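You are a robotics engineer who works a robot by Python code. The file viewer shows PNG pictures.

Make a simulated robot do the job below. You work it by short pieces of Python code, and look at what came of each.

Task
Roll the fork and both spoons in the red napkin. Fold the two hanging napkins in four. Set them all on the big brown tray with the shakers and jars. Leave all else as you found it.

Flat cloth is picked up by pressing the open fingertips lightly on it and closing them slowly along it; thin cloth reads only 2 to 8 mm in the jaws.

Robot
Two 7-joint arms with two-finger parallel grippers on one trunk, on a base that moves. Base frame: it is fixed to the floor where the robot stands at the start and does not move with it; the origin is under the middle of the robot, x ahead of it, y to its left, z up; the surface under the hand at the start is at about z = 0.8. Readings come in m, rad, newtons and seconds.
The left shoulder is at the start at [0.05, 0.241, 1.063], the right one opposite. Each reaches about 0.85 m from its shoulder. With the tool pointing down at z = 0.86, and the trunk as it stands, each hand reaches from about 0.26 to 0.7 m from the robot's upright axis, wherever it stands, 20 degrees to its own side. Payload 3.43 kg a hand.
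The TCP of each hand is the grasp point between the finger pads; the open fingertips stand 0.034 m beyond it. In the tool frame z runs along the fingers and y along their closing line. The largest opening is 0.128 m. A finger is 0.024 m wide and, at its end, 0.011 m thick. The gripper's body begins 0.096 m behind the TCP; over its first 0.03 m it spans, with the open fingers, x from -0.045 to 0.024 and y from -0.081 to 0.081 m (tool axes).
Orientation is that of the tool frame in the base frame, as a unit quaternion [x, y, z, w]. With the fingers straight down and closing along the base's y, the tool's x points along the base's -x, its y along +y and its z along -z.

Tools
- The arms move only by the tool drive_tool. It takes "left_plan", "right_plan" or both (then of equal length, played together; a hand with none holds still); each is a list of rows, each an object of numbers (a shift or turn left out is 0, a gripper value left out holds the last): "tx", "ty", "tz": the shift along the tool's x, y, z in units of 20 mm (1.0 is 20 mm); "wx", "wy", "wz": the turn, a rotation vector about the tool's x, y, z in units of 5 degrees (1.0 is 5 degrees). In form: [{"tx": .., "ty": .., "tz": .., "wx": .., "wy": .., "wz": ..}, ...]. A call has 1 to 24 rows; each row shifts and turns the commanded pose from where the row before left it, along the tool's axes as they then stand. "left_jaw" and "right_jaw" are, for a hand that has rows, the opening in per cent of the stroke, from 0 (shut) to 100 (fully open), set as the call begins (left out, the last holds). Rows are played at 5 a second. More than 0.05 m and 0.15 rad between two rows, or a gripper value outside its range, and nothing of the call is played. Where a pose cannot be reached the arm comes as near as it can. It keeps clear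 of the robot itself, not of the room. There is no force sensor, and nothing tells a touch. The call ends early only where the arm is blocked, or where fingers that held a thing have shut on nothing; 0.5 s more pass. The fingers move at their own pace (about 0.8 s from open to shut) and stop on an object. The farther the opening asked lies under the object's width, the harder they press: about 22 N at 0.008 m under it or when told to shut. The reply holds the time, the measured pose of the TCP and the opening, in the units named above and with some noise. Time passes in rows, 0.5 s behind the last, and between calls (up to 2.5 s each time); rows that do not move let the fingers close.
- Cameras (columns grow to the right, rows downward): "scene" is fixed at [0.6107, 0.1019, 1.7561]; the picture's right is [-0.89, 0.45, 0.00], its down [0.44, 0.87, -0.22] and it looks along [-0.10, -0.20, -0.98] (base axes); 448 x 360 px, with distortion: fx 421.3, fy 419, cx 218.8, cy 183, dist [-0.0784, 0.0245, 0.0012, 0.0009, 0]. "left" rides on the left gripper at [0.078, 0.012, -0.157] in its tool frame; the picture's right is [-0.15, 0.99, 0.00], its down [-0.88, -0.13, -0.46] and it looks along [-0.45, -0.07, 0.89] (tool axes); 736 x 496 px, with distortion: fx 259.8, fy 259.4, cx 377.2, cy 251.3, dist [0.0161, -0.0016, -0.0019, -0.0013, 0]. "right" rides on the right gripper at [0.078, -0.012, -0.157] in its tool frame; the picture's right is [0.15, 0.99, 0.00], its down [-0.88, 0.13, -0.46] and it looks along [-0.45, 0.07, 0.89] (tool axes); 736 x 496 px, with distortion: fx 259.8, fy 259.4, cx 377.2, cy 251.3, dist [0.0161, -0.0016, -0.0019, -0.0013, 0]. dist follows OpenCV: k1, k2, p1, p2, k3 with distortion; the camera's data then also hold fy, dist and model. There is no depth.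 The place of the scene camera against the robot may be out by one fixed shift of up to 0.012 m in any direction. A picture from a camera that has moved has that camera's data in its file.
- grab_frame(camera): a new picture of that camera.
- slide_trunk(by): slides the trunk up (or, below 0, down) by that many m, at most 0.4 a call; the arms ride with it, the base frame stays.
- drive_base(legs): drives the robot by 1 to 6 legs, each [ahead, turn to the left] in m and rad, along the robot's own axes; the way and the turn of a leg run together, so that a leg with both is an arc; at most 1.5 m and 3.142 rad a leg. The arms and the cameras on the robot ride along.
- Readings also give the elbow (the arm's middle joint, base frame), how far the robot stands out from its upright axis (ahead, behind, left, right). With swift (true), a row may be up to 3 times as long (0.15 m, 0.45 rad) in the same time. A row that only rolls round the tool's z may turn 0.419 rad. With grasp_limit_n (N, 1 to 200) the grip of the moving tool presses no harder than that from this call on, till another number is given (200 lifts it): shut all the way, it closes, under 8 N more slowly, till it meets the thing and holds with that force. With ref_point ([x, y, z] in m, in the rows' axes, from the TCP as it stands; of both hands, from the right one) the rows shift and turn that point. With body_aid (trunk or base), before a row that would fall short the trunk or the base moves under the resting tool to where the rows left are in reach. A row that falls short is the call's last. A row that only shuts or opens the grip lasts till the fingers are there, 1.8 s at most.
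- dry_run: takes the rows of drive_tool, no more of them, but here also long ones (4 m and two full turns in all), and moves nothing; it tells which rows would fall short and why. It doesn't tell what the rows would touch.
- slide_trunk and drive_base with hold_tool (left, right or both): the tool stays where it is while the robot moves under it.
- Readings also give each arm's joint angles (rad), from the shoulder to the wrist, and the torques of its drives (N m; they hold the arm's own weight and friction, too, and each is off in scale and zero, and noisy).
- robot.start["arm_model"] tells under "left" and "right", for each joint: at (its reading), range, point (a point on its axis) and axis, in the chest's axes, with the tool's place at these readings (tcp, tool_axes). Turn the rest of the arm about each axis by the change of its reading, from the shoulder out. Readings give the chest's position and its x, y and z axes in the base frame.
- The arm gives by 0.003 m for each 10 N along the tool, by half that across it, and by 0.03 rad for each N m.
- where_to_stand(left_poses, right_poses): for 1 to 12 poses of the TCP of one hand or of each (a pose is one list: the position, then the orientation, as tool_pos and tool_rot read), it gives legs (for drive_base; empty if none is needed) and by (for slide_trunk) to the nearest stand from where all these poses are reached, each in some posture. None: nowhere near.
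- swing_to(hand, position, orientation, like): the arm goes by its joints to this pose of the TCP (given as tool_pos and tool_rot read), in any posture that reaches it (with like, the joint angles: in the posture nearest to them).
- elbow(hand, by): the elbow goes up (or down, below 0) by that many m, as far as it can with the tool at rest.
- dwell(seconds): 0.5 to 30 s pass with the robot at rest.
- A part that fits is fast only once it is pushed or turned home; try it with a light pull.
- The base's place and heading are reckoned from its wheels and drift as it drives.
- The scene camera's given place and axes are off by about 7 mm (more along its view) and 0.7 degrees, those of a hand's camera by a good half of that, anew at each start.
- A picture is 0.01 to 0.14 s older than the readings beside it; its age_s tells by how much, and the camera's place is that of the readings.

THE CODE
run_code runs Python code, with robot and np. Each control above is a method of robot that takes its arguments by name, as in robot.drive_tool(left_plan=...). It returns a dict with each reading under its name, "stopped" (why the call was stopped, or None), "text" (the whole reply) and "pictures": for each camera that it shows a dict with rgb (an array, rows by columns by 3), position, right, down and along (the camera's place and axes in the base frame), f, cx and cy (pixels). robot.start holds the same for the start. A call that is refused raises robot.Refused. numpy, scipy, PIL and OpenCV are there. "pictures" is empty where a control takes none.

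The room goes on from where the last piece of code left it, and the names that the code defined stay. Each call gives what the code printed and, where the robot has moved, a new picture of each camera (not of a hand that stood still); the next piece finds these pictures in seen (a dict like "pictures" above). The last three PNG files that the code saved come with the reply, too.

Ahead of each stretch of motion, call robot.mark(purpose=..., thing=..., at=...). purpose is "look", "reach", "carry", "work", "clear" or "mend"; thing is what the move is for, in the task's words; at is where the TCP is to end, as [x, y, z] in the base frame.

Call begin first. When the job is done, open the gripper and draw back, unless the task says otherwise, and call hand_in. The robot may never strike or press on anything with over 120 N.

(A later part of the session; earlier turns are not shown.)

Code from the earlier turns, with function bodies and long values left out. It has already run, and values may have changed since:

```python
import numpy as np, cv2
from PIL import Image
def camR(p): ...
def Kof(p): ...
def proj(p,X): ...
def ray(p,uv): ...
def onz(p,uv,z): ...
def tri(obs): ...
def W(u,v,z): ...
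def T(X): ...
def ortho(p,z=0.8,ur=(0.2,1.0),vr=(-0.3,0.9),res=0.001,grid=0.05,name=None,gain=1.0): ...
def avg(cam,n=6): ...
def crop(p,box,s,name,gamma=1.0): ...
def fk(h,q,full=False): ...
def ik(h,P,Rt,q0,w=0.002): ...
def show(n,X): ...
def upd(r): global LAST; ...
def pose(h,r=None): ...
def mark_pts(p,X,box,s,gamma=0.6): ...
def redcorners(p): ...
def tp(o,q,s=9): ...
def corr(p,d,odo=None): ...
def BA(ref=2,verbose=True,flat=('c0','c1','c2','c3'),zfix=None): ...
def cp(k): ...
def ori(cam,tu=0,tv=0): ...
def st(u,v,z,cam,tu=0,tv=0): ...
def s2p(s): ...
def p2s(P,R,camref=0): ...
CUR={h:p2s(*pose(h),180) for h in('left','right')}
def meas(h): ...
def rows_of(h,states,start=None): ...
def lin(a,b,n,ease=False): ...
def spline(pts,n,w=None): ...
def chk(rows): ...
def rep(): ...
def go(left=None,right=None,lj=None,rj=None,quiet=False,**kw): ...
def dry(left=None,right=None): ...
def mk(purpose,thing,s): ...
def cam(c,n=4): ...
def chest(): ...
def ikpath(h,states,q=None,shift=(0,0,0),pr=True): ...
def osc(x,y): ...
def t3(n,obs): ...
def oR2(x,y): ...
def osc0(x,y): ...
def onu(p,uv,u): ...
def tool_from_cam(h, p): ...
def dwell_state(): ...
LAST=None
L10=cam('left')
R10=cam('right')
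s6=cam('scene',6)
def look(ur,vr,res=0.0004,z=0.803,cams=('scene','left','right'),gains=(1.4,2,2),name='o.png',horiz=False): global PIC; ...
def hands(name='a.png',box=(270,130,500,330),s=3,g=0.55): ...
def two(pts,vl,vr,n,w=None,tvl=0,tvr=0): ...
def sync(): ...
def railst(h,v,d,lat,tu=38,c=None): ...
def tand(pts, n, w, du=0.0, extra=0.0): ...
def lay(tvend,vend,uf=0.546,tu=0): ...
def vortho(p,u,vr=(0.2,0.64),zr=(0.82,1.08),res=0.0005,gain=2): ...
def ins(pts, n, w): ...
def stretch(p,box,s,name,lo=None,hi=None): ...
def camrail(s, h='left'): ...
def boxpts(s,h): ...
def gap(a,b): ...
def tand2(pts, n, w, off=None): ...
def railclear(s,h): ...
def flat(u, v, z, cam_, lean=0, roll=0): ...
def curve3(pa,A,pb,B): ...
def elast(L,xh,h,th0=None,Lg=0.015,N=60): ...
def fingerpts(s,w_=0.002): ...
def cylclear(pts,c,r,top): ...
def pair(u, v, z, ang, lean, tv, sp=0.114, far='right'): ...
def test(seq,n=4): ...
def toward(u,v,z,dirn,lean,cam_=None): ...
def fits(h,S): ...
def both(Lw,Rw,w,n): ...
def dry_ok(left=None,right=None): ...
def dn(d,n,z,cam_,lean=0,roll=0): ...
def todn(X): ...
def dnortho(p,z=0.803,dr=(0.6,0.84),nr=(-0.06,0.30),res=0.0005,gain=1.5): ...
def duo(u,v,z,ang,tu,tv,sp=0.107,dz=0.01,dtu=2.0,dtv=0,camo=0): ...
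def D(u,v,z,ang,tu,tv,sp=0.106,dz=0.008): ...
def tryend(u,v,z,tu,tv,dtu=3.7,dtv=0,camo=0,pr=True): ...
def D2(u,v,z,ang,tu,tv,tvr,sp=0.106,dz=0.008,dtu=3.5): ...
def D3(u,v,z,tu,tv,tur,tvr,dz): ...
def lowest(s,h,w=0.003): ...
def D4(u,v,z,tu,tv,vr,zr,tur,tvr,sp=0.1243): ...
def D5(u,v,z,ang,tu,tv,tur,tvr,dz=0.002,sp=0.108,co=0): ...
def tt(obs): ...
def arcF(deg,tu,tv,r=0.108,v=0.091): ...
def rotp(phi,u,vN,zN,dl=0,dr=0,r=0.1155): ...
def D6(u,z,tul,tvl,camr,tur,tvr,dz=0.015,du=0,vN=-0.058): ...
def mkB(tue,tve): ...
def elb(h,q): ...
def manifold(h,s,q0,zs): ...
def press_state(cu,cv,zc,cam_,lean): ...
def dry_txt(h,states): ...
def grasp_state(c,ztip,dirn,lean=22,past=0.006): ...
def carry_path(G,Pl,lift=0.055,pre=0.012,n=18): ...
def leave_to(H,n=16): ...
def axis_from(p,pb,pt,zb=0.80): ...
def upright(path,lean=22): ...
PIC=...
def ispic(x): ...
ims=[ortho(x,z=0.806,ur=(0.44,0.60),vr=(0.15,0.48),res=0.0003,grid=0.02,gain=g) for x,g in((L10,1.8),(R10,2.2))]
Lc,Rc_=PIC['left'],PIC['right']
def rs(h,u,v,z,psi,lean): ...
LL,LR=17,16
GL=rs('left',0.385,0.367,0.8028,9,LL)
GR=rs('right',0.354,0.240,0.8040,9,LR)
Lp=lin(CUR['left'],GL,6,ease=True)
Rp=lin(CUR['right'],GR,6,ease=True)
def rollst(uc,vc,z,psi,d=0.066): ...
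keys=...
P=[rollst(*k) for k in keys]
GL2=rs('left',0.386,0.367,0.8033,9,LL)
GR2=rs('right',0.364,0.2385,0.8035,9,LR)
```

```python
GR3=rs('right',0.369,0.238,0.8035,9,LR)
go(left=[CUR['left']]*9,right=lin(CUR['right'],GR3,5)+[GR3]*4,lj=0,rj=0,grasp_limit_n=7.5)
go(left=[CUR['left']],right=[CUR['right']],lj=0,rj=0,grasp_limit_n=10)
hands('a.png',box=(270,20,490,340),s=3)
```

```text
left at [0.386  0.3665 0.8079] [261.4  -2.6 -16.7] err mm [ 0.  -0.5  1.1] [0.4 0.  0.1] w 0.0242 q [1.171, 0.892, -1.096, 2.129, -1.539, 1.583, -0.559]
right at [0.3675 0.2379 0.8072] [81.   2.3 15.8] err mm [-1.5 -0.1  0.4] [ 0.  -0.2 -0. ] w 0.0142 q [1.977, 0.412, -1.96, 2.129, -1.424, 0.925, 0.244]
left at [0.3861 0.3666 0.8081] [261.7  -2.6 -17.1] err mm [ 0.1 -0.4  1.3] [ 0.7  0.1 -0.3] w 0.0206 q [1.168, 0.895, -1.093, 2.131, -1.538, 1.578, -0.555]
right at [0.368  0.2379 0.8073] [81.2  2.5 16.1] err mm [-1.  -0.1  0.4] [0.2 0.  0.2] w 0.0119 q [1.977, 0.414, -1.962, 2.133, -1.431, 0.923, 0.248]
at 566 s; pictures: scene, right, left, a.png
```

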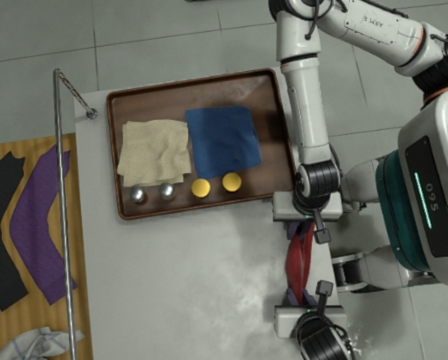

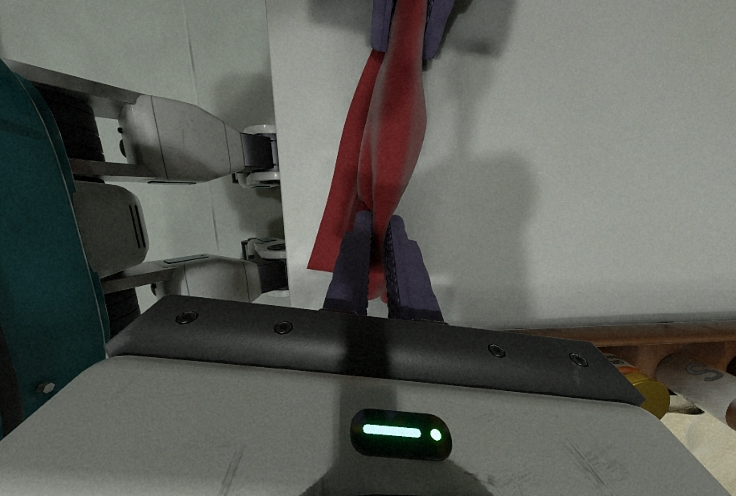

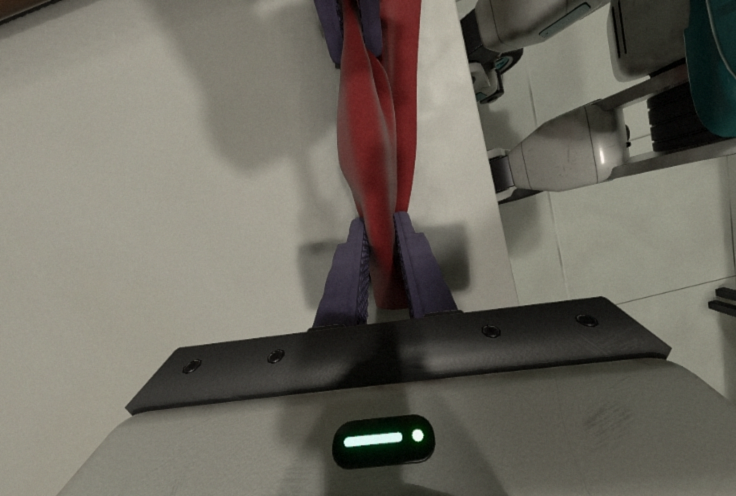

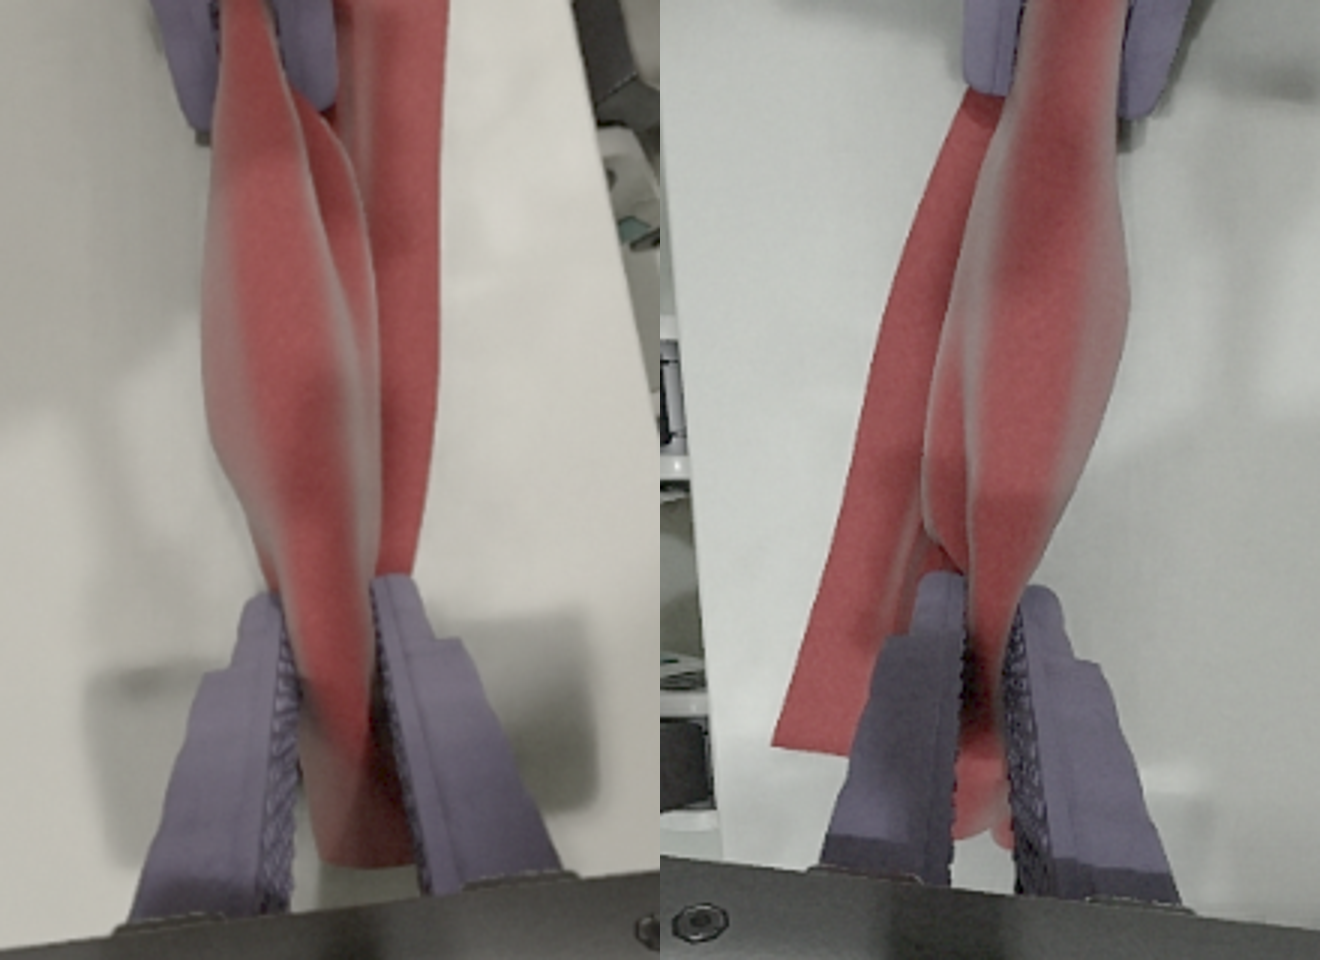

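```python
GLf,GRf=CUR['left'].copy(),CUR['right'].copy()
cg=(GLf[:2]+GRf[:2])/2;dv=GLf[:2]-GRf[:2];PSI0=np.degrees(np.arctan2(dv[0],dv[1]));DD=np.linalg.norm(dv)/2;print(cg,PSI0,DD)
def rollst(uc,vc,z,psi):
    a=np.radians(psi);e=np.array([np.sin(a),np.cos(a)])
    return rs('left',uc+DD*e[0],vc+DD*e[1],z-0.0002,psi+9-PSI0,LL),rs('right',uc-DD*e[0],vc-DD*e[1],z,psi+9-PSI0,LR)
def rollpath(k0,ks,n,w=None):
    from scipy.interpolate import PchipInterpolator
    K=np.array([k0]+ks,float)
    if w is None: w=np.linalg.norm(np.diff(K*[1,1,1,0.002],axis=0),axis=1)
    t=np.r_[0,np.cumsum(w)];Q=PchipInterpolator(t/t[-1],K)(np.arange(1,n+1)/n);P=[rollst(*q) for q in Q]
    return [p[0] for p in P],[p[1] for p in P]
K0=(cg[0],cg[1],0.8035,PSI0);K1=(cg[0]-0.004,cg[1],0.892,PSI0-1)
Lp,Rp=rollpath(K0,[(cg[0],cg[1],0.815,PSI0),K1],8,[1,3.2])
if dry_ok(left=Lp,right=Rp):
    mk('carry','rolled red napkin',rollst(0.383,-0.005,0.809,0)[0])
    go(left=Lp,right=Rp)
    hands('a.png',box=(270,20,490,340),s=3)
    crop(cam('scene',6),(240,170,380,350),6,'s.png',0.7)
```

```text
[0.3775 0.3025] 7.507346666949667 0.06505766672729664
every row is in reach
left at [0.3807 0.367  0.895 ] [262.3  -2.1 -17. ] err mm [-0.2 -0.2 -0.3] [ 0.3  0.2 -0.2] w 0.018 q [1.347, 0.855, -0.986, 2.114, -1.34, 1.733, -0.452]
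right at [0.3655 0.2383 0.8956] [81.9  2.1 16. ] err mm [-0.7  0.4  0.3] [-0.1 -0.1  0.2] w 0.0074 q [2.11, 0.463, -1.794, 2.087, -1.169, 1.091, 0.129]
at 569 s; pictures: scene, right, left, a.png, s.png
```

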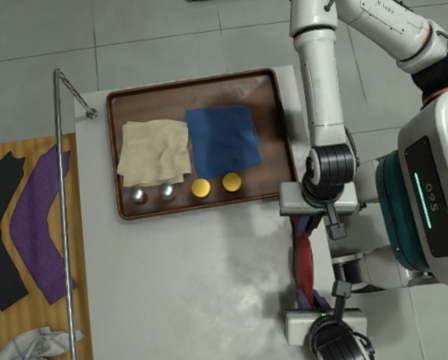

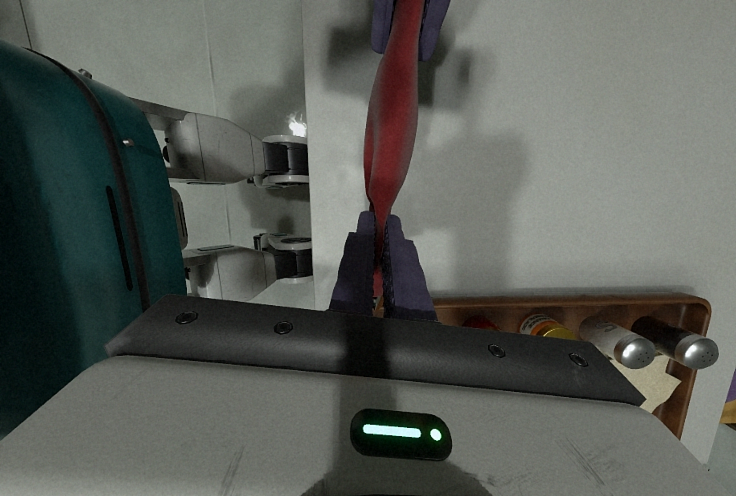

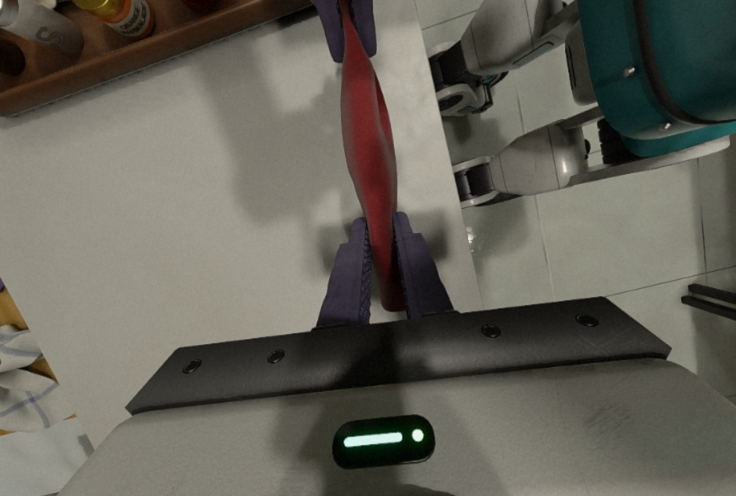

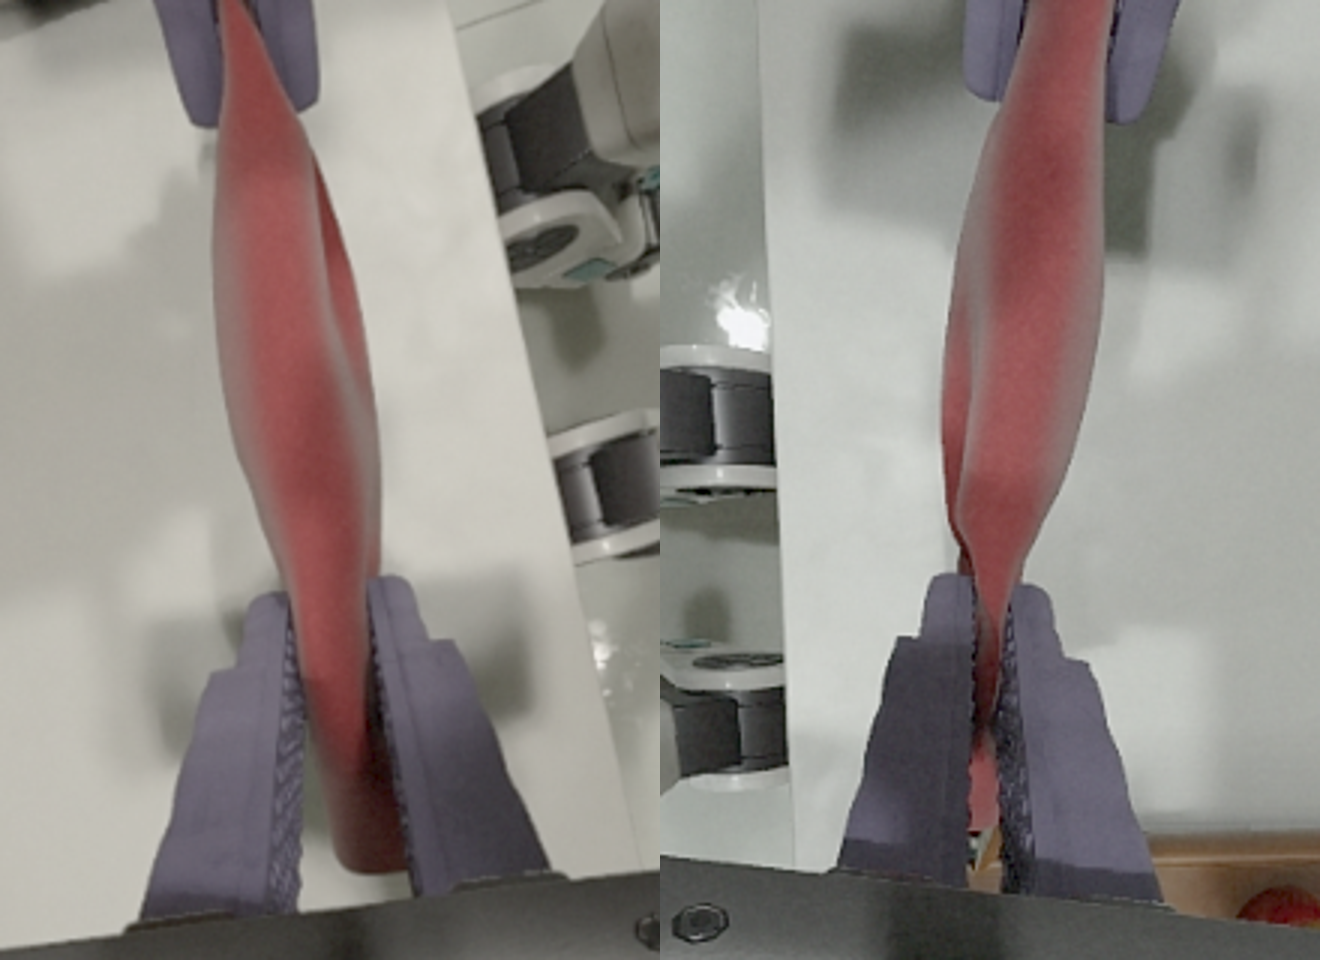

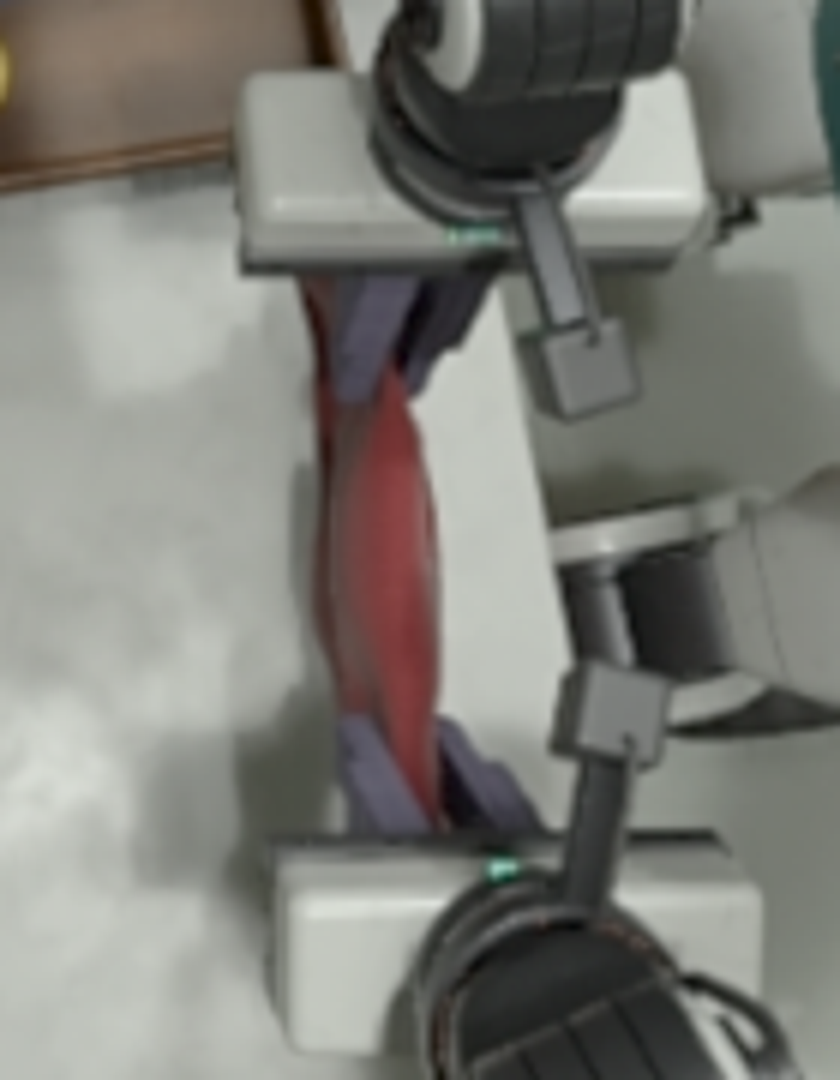

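```python
PIC={c:cam(c,12) for c in('scene','left','right')}
crop(PIC['right'],(345,250,415,325),12,'r.png',0.45)
crop(PIC['left'],(290,0,410,110),8,'l.png',0.5)
crop(PIC['scene'],(270,195,330,320),9,'s.png',0.6)
print(LAST['left_width'],LAST['right_width'])
for px in((375,300),(378,305),(372,292)):
    print([T(onz(PIC['right'],px,z)).round(3).tolist() for z in(0.895,0.87,0.84,0.828,0.802)])
```

```text
0.018 0.0074
[[0.364, 0.178, 0.895], [0.365, 0.168, 0.87], [0.366, 0.156, 0.84], [0.367, 0.152, 0.828], [0.368, 0.142, 0.802]]
[[0.366, 0.174, 0.895], [0.368, 0.163, 0.87], [0.37, 0.151, 0.84], [0.37, 0.146, 0.828], [0.372, 0.135, 0.802]]
[[0.361, 0.185, 0.895], [0.362, 0.176, 0.87], [0.363, 0.165, 0.84], [0.363, 0.161, 0.828], [0.364, 0.152, 0.802]]
at 569 s; pictures: r.png, l.png, s.png
```

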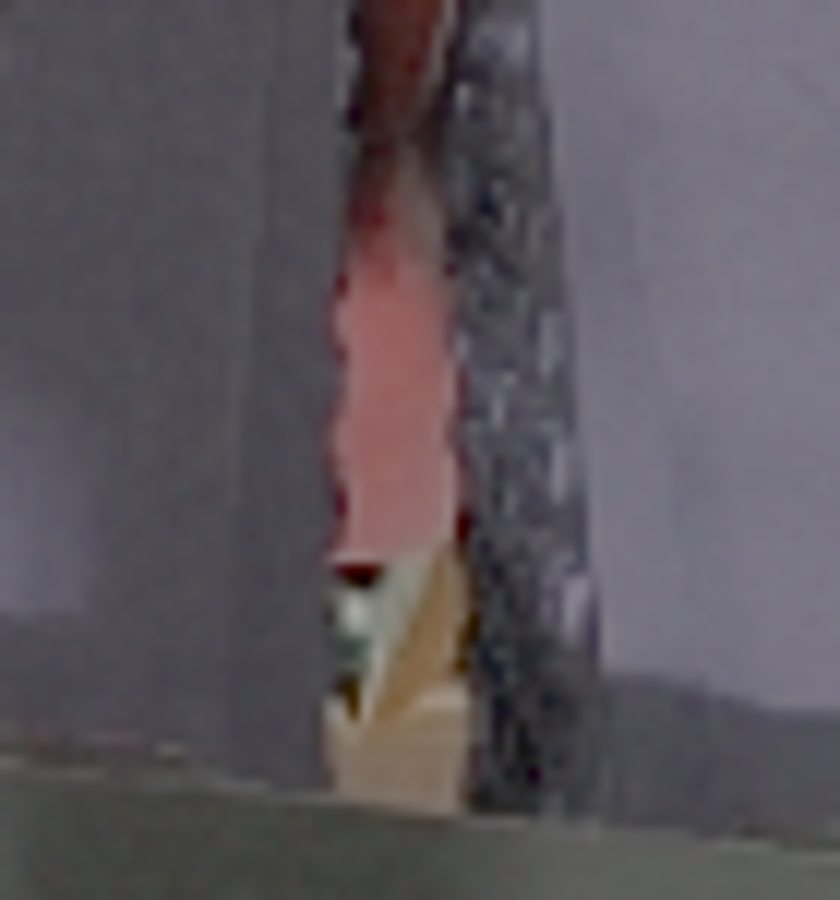

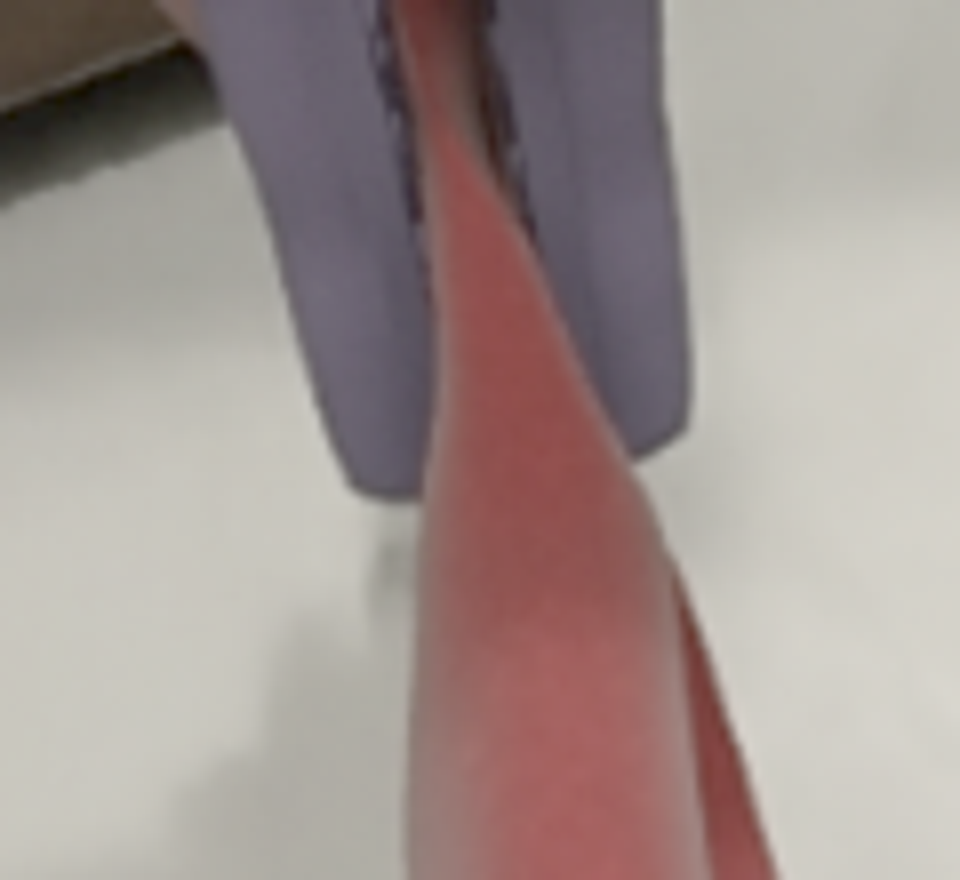

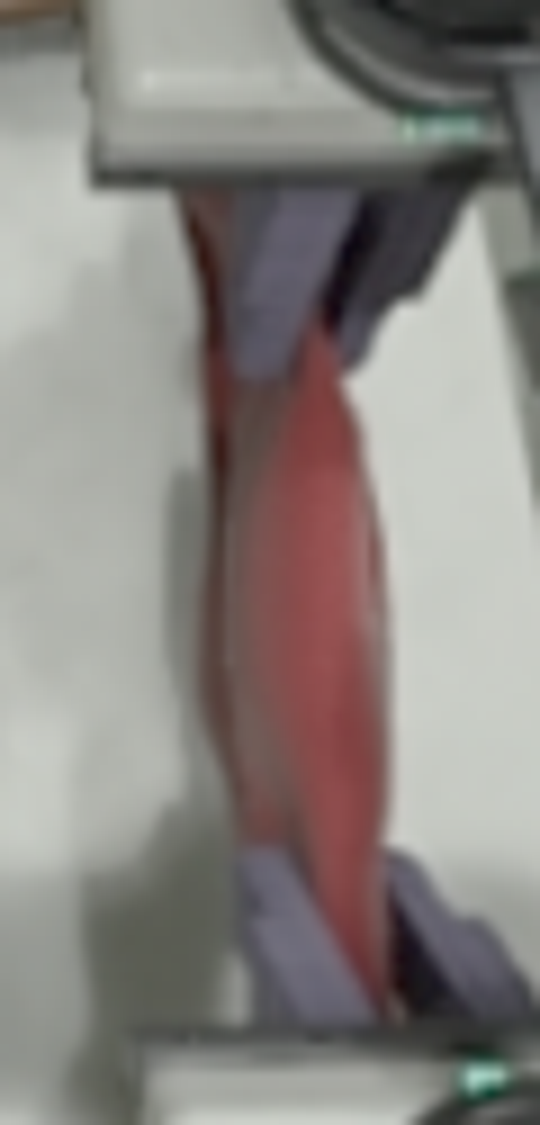

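```python
K2=(0.340,-0.003,0.897,0)
Lp,Rp=rollpath(K1,[(0.372,0.285,0.896,6.2),(0.358,0.15,0.898,3.5),(0.345,0.02,0.898,0.4),K2],22,[1,3,3,1.2])
print(np.round([s[1] for s in Lp],3))
if dry_ok(left=Lp,right=Rp):
    go(left=Lp,right=Rp)
    print(T(np.array(LAST['left_elbow'])),T(np.array(LAST['right_elbow'])))
    PIC={c:cam(c,8) for c in('scene','left','right')}
    crop(PIC['right'],(345,250,415,325),10,'r.png',0.45)
    hands('a.png',box=(270,20,490,340),s=3)
    crop(PIC['scene'],(240,50,360,210),6,'s.png',0.7)
```

```text
[0.362 0.355 0.347 0.335 0.32  0.303 0.285 0.265 0.246 0.227 0.21  0.193 0.175 0.157 0.139 0.122 0.106 0.093 0.083 0.075 0.067 0.062]
every row is in reach
left at [0.3397 0.0618 0.9002] [268.9  -0.2 -16.8] err mm [-0.3 -0.3 -0.2] [0.4 0.2 0.2] w 0.0178 q [1.56, -0.098, -1.258, 1.693, -1.595, 1.595, 0.168]
right at [ 0.3384 -0.0683  0.9008] [88.6  0.3 16.2] err mm [-1.6 -0.2  0.5] [ 0.1 -0.1  0.2] w 0.0074 q [2.14, 1.548, -1.773, 2.243, -1.126, 1.644, -0.756]
[0.37593521 0.42390768 1.066     ] [ 0.11377373 -0.32677292  1.074     ]
at 574 s; pictures: scene, right, left, r.png, a.png, s.png
```

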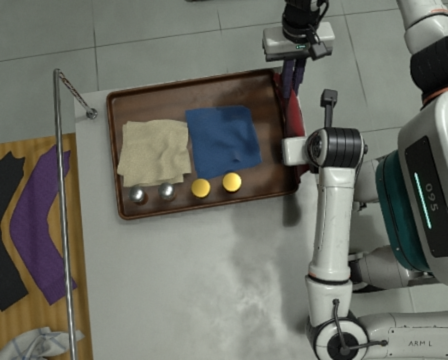

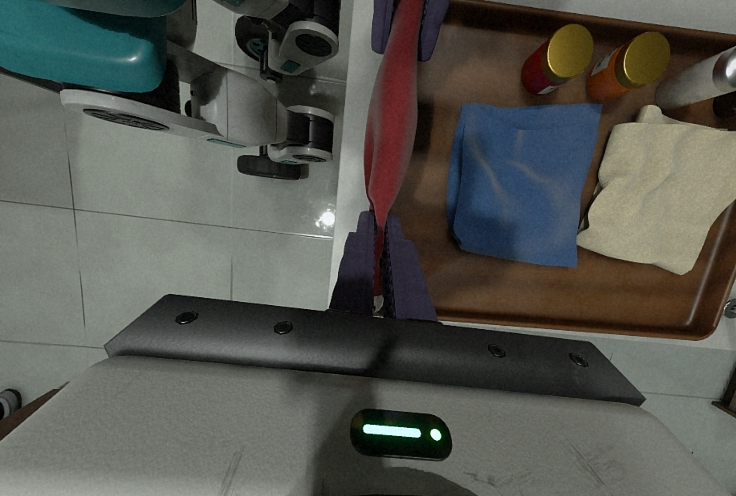

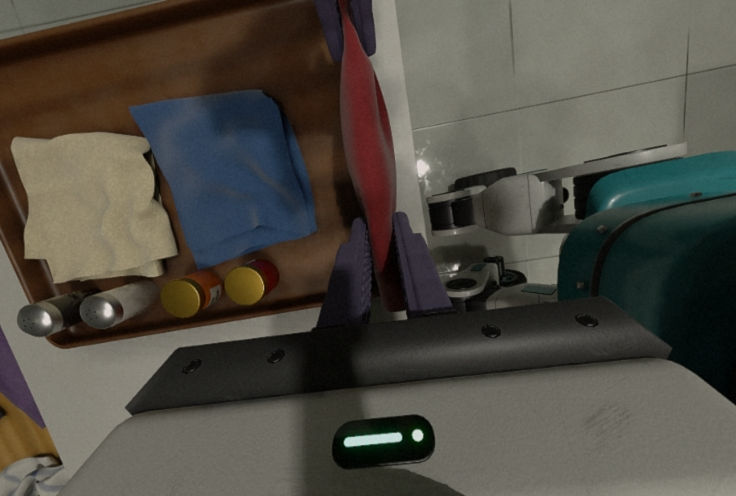

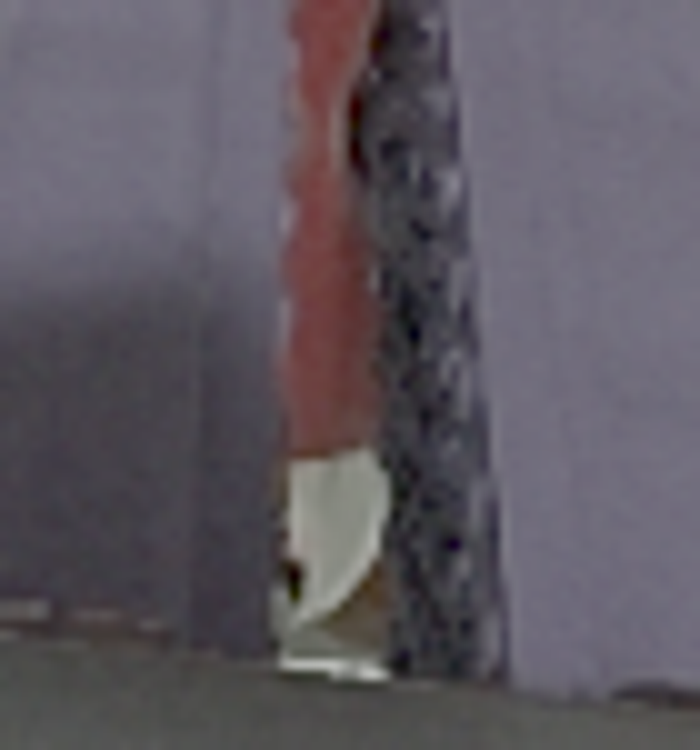

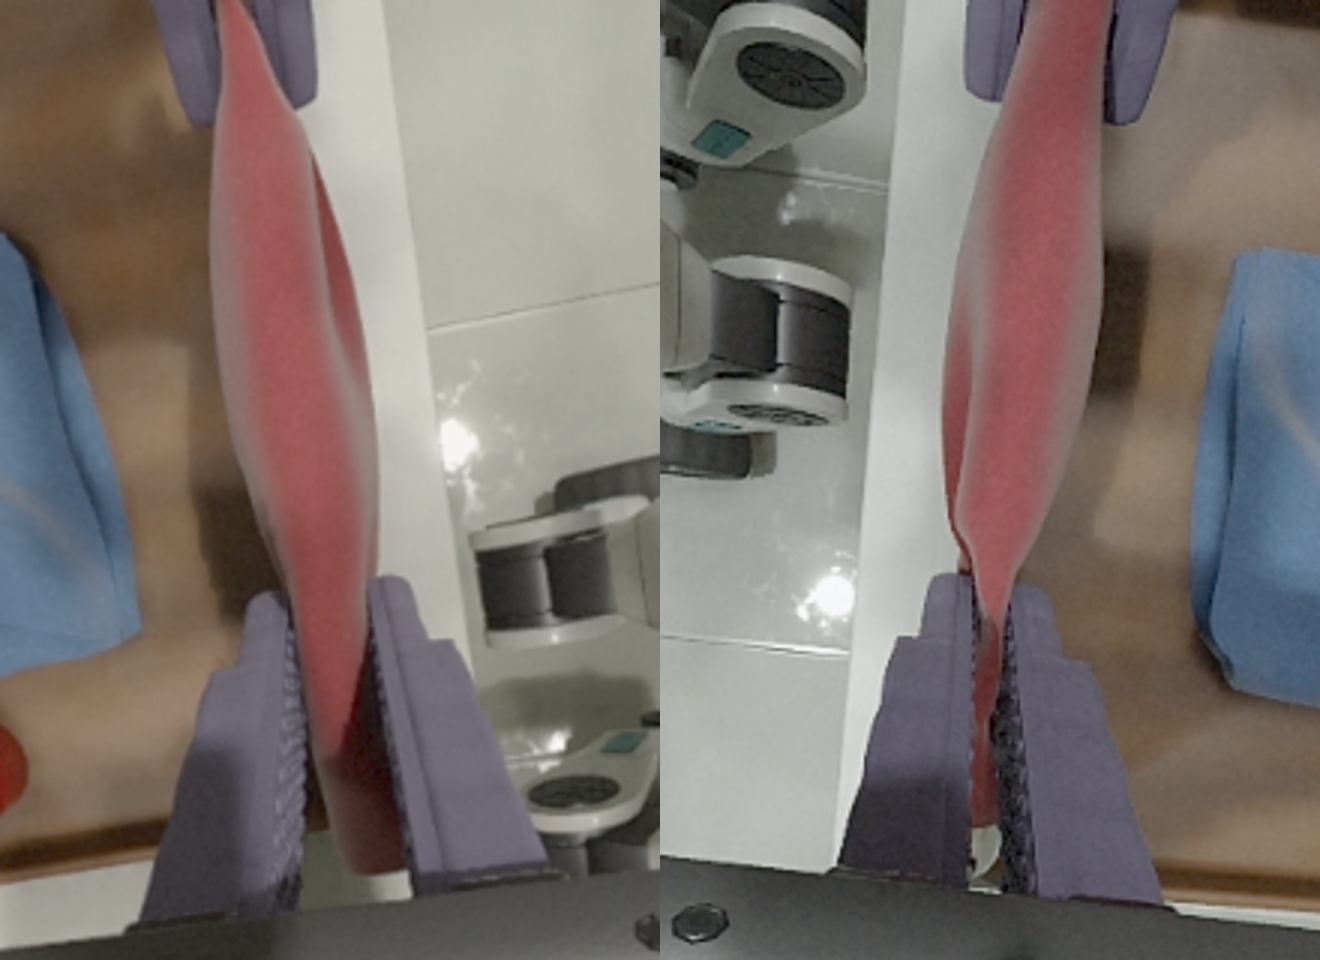

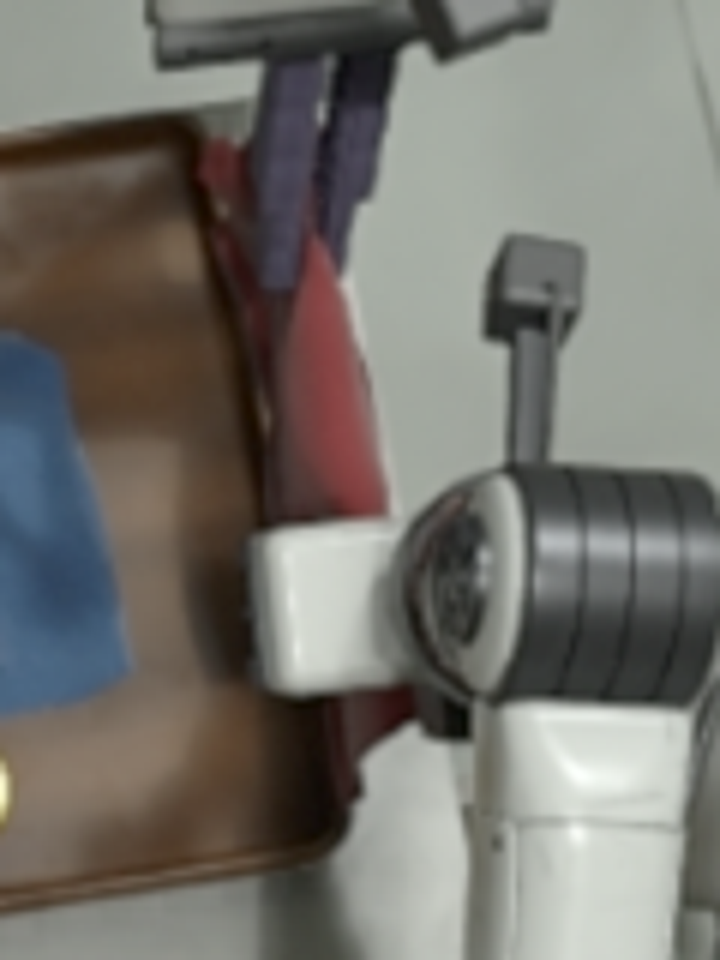

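```python
K3=(0.372,-0.003,0.840,0)
Lp,Rp=rollpath(K2,[(0.320,-0.003,0.890,0),(0.313,-0.003,0.862,0),(0.325,-0.003,0.847,0),(0.348,-0.003,0.844,0),K3],16,[1,1.2,1,1,1.2])
print(np.round([[s[0],s[2]] for s in Rp],3).tolist())
if dry_ok(left=Lp,right=Rp):
    go(left=Lp,right=Rp)
    print(T(np.array(LAST['left_elbow'])),T(np.array(LAST['right_elbow'])))
    PIC={c:cam(c,8) for c in('scene','left','right')}
    hands('a.png',box=(270,20,490,340),s=3)
    crop(PIC['scene'],(240,50,360,210),6,'s.png',0.7)
```

```text
[[0.331, 0.899], [0.324, 0.897], [0.32, 0.893], [0.317, 0.887], [0.315, 0.878], [0.313, 0.869], [0.313, 0.862], [0.317, 0.856], [0.322, 0.852], [0.328, 0.85], [0.336, 0.849], [0.345, 0.848], [0.352, 0.847], [0.359, 0.846], [0.366, 0.844], [0.372, 0.843]]
every row is in reach
left at [0.3717 0.0623 0.843 ] [268.9  -0.2 -16.8] err mm [-0.3  0.2 -0.4] [0.4 0.2 0.2] w 0.0178 q [1.475, -0.061, -1.361, 1.635, -1.674, 1.499, 0.059]
right at [ 0.3708 -0.0678  0.843 ] [88.6  0.3 16.2] err mm [-1.2  0.3 -0.3] [ 0.1 -0.1  0.2] w 0.0074 q [1.97, 1.494, -1.843, 2.183, -1.264, 1.468, -0.833]
[0.37557071 0.43434162 1.038     ] [ 0.13083814 -0.32416413  1.075     ]
at 578 s; pictures: scene, right, left, a.png, s.png
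```

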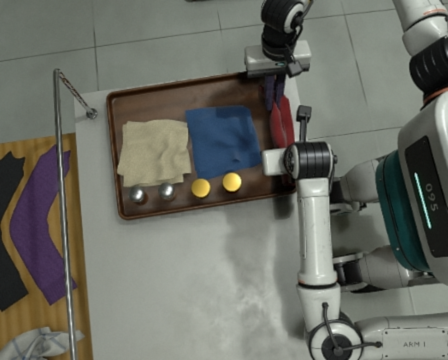

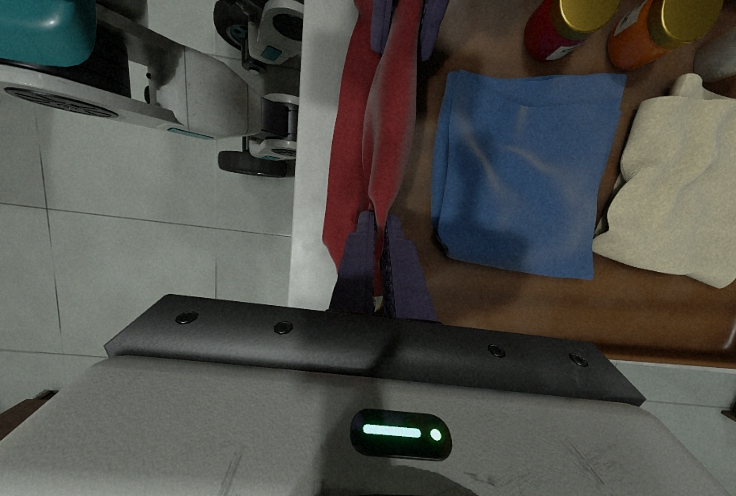

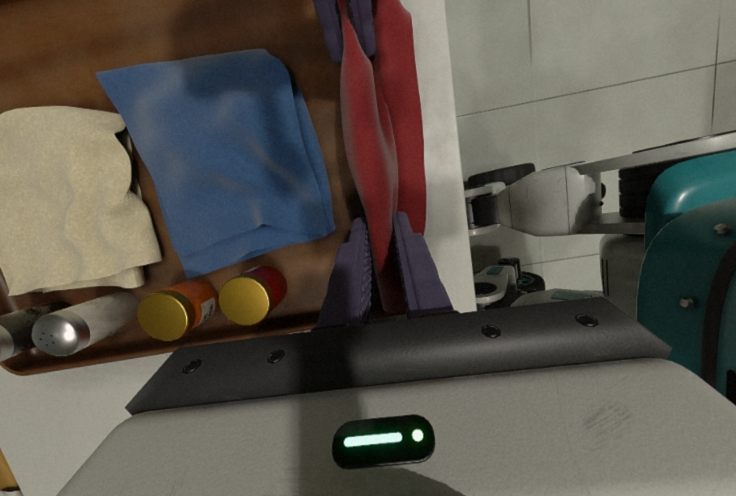

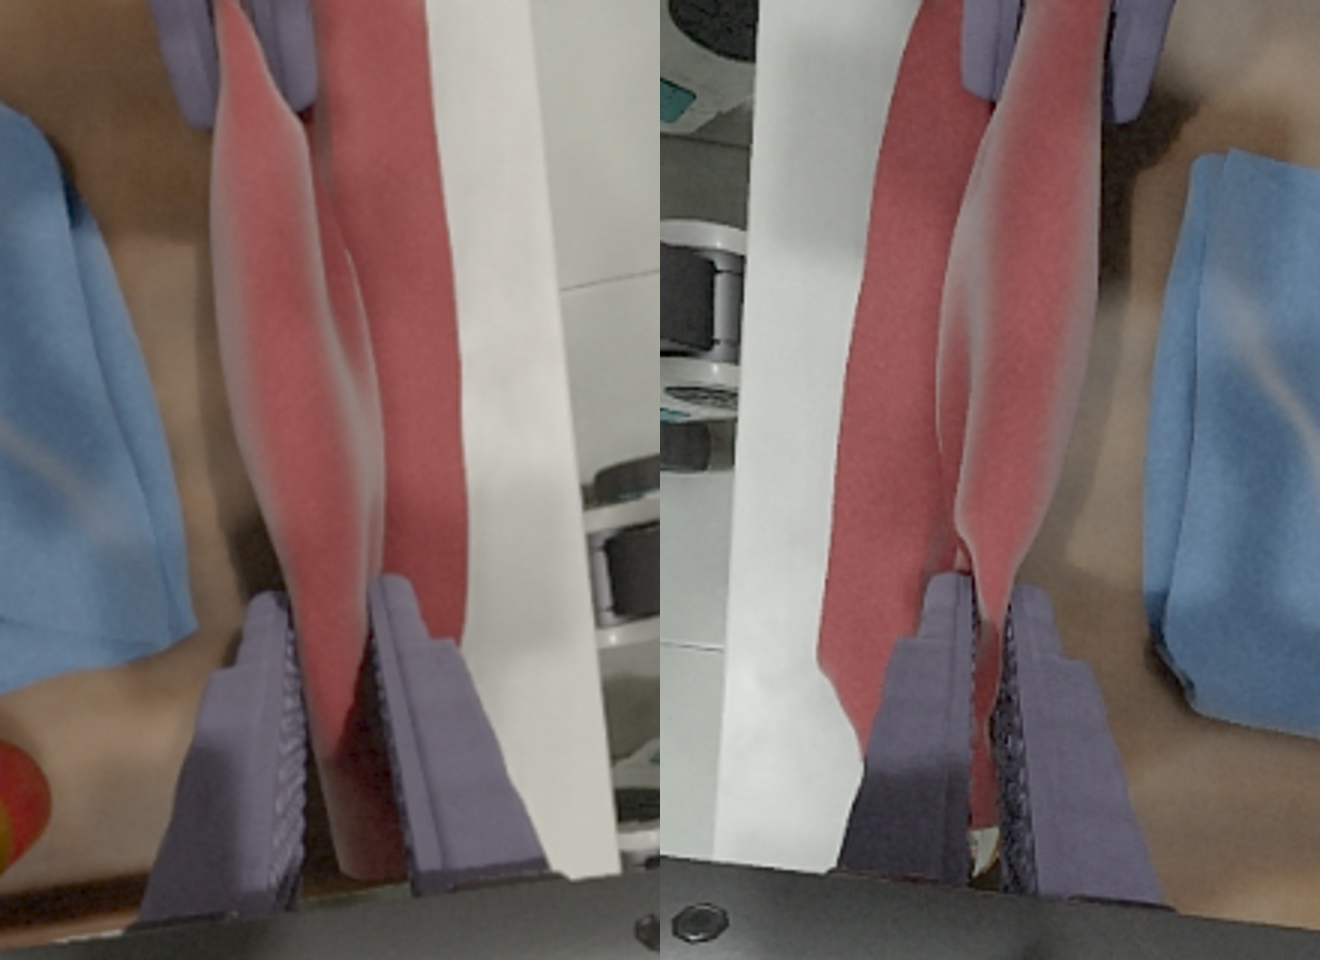

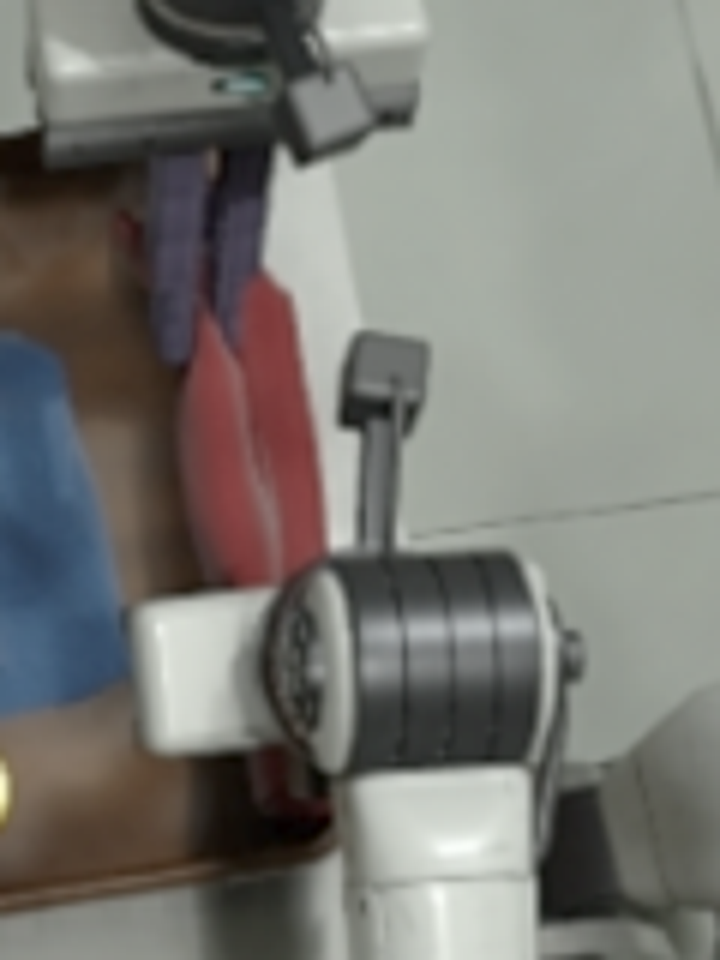

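```python
K4=(0.385,-0.003,0.8105,0)
Lp,Rp=rollpath(K3,[(0.382,-0.003,0.829,0),K4],7,[1,1.4])
if dry_ok(left=Lp,right=Rp):
    go(left=Lp,right=Rp)
    print(T(np.array(LAST['left_elbow'])),T(np.array(LAST['right_elbow'])))
    PIC={c:cam(c,8) for c in('scene','left','right')}
    hands('a.png',box=(270,20,490,340),s=3)
    crop(PIC['scene'],(240,50,360,210),6,'s.png',0.7)
```

```text
every row is in reach
left at [0.3848 0.0616 0.8171] [268.8  -0.2 -17. ] err mm [-0.2 -0.4  3.3] [0.3 0.3 0. ] w 0.0179 q [1.433, -0.054, -1.401, 1.597, -1.71, 1.454, 0.01]
right at [ 0.3838 -0.068   0.8164] [88.7  0.3 16.2] err mm [-1.2  0.   2.6] [ 0.2 -0.1  0.2] w 0.0074 q [1.901, 1.463, -1.876, 2.143, -1.314, 1.384, -0.866]
[0.37492948 0.43623604 1.024     ] [ 0.14095147 -0.32285242  1.075     ]
at 580 s; pictures: scene, right, left, a.png, s.png
```

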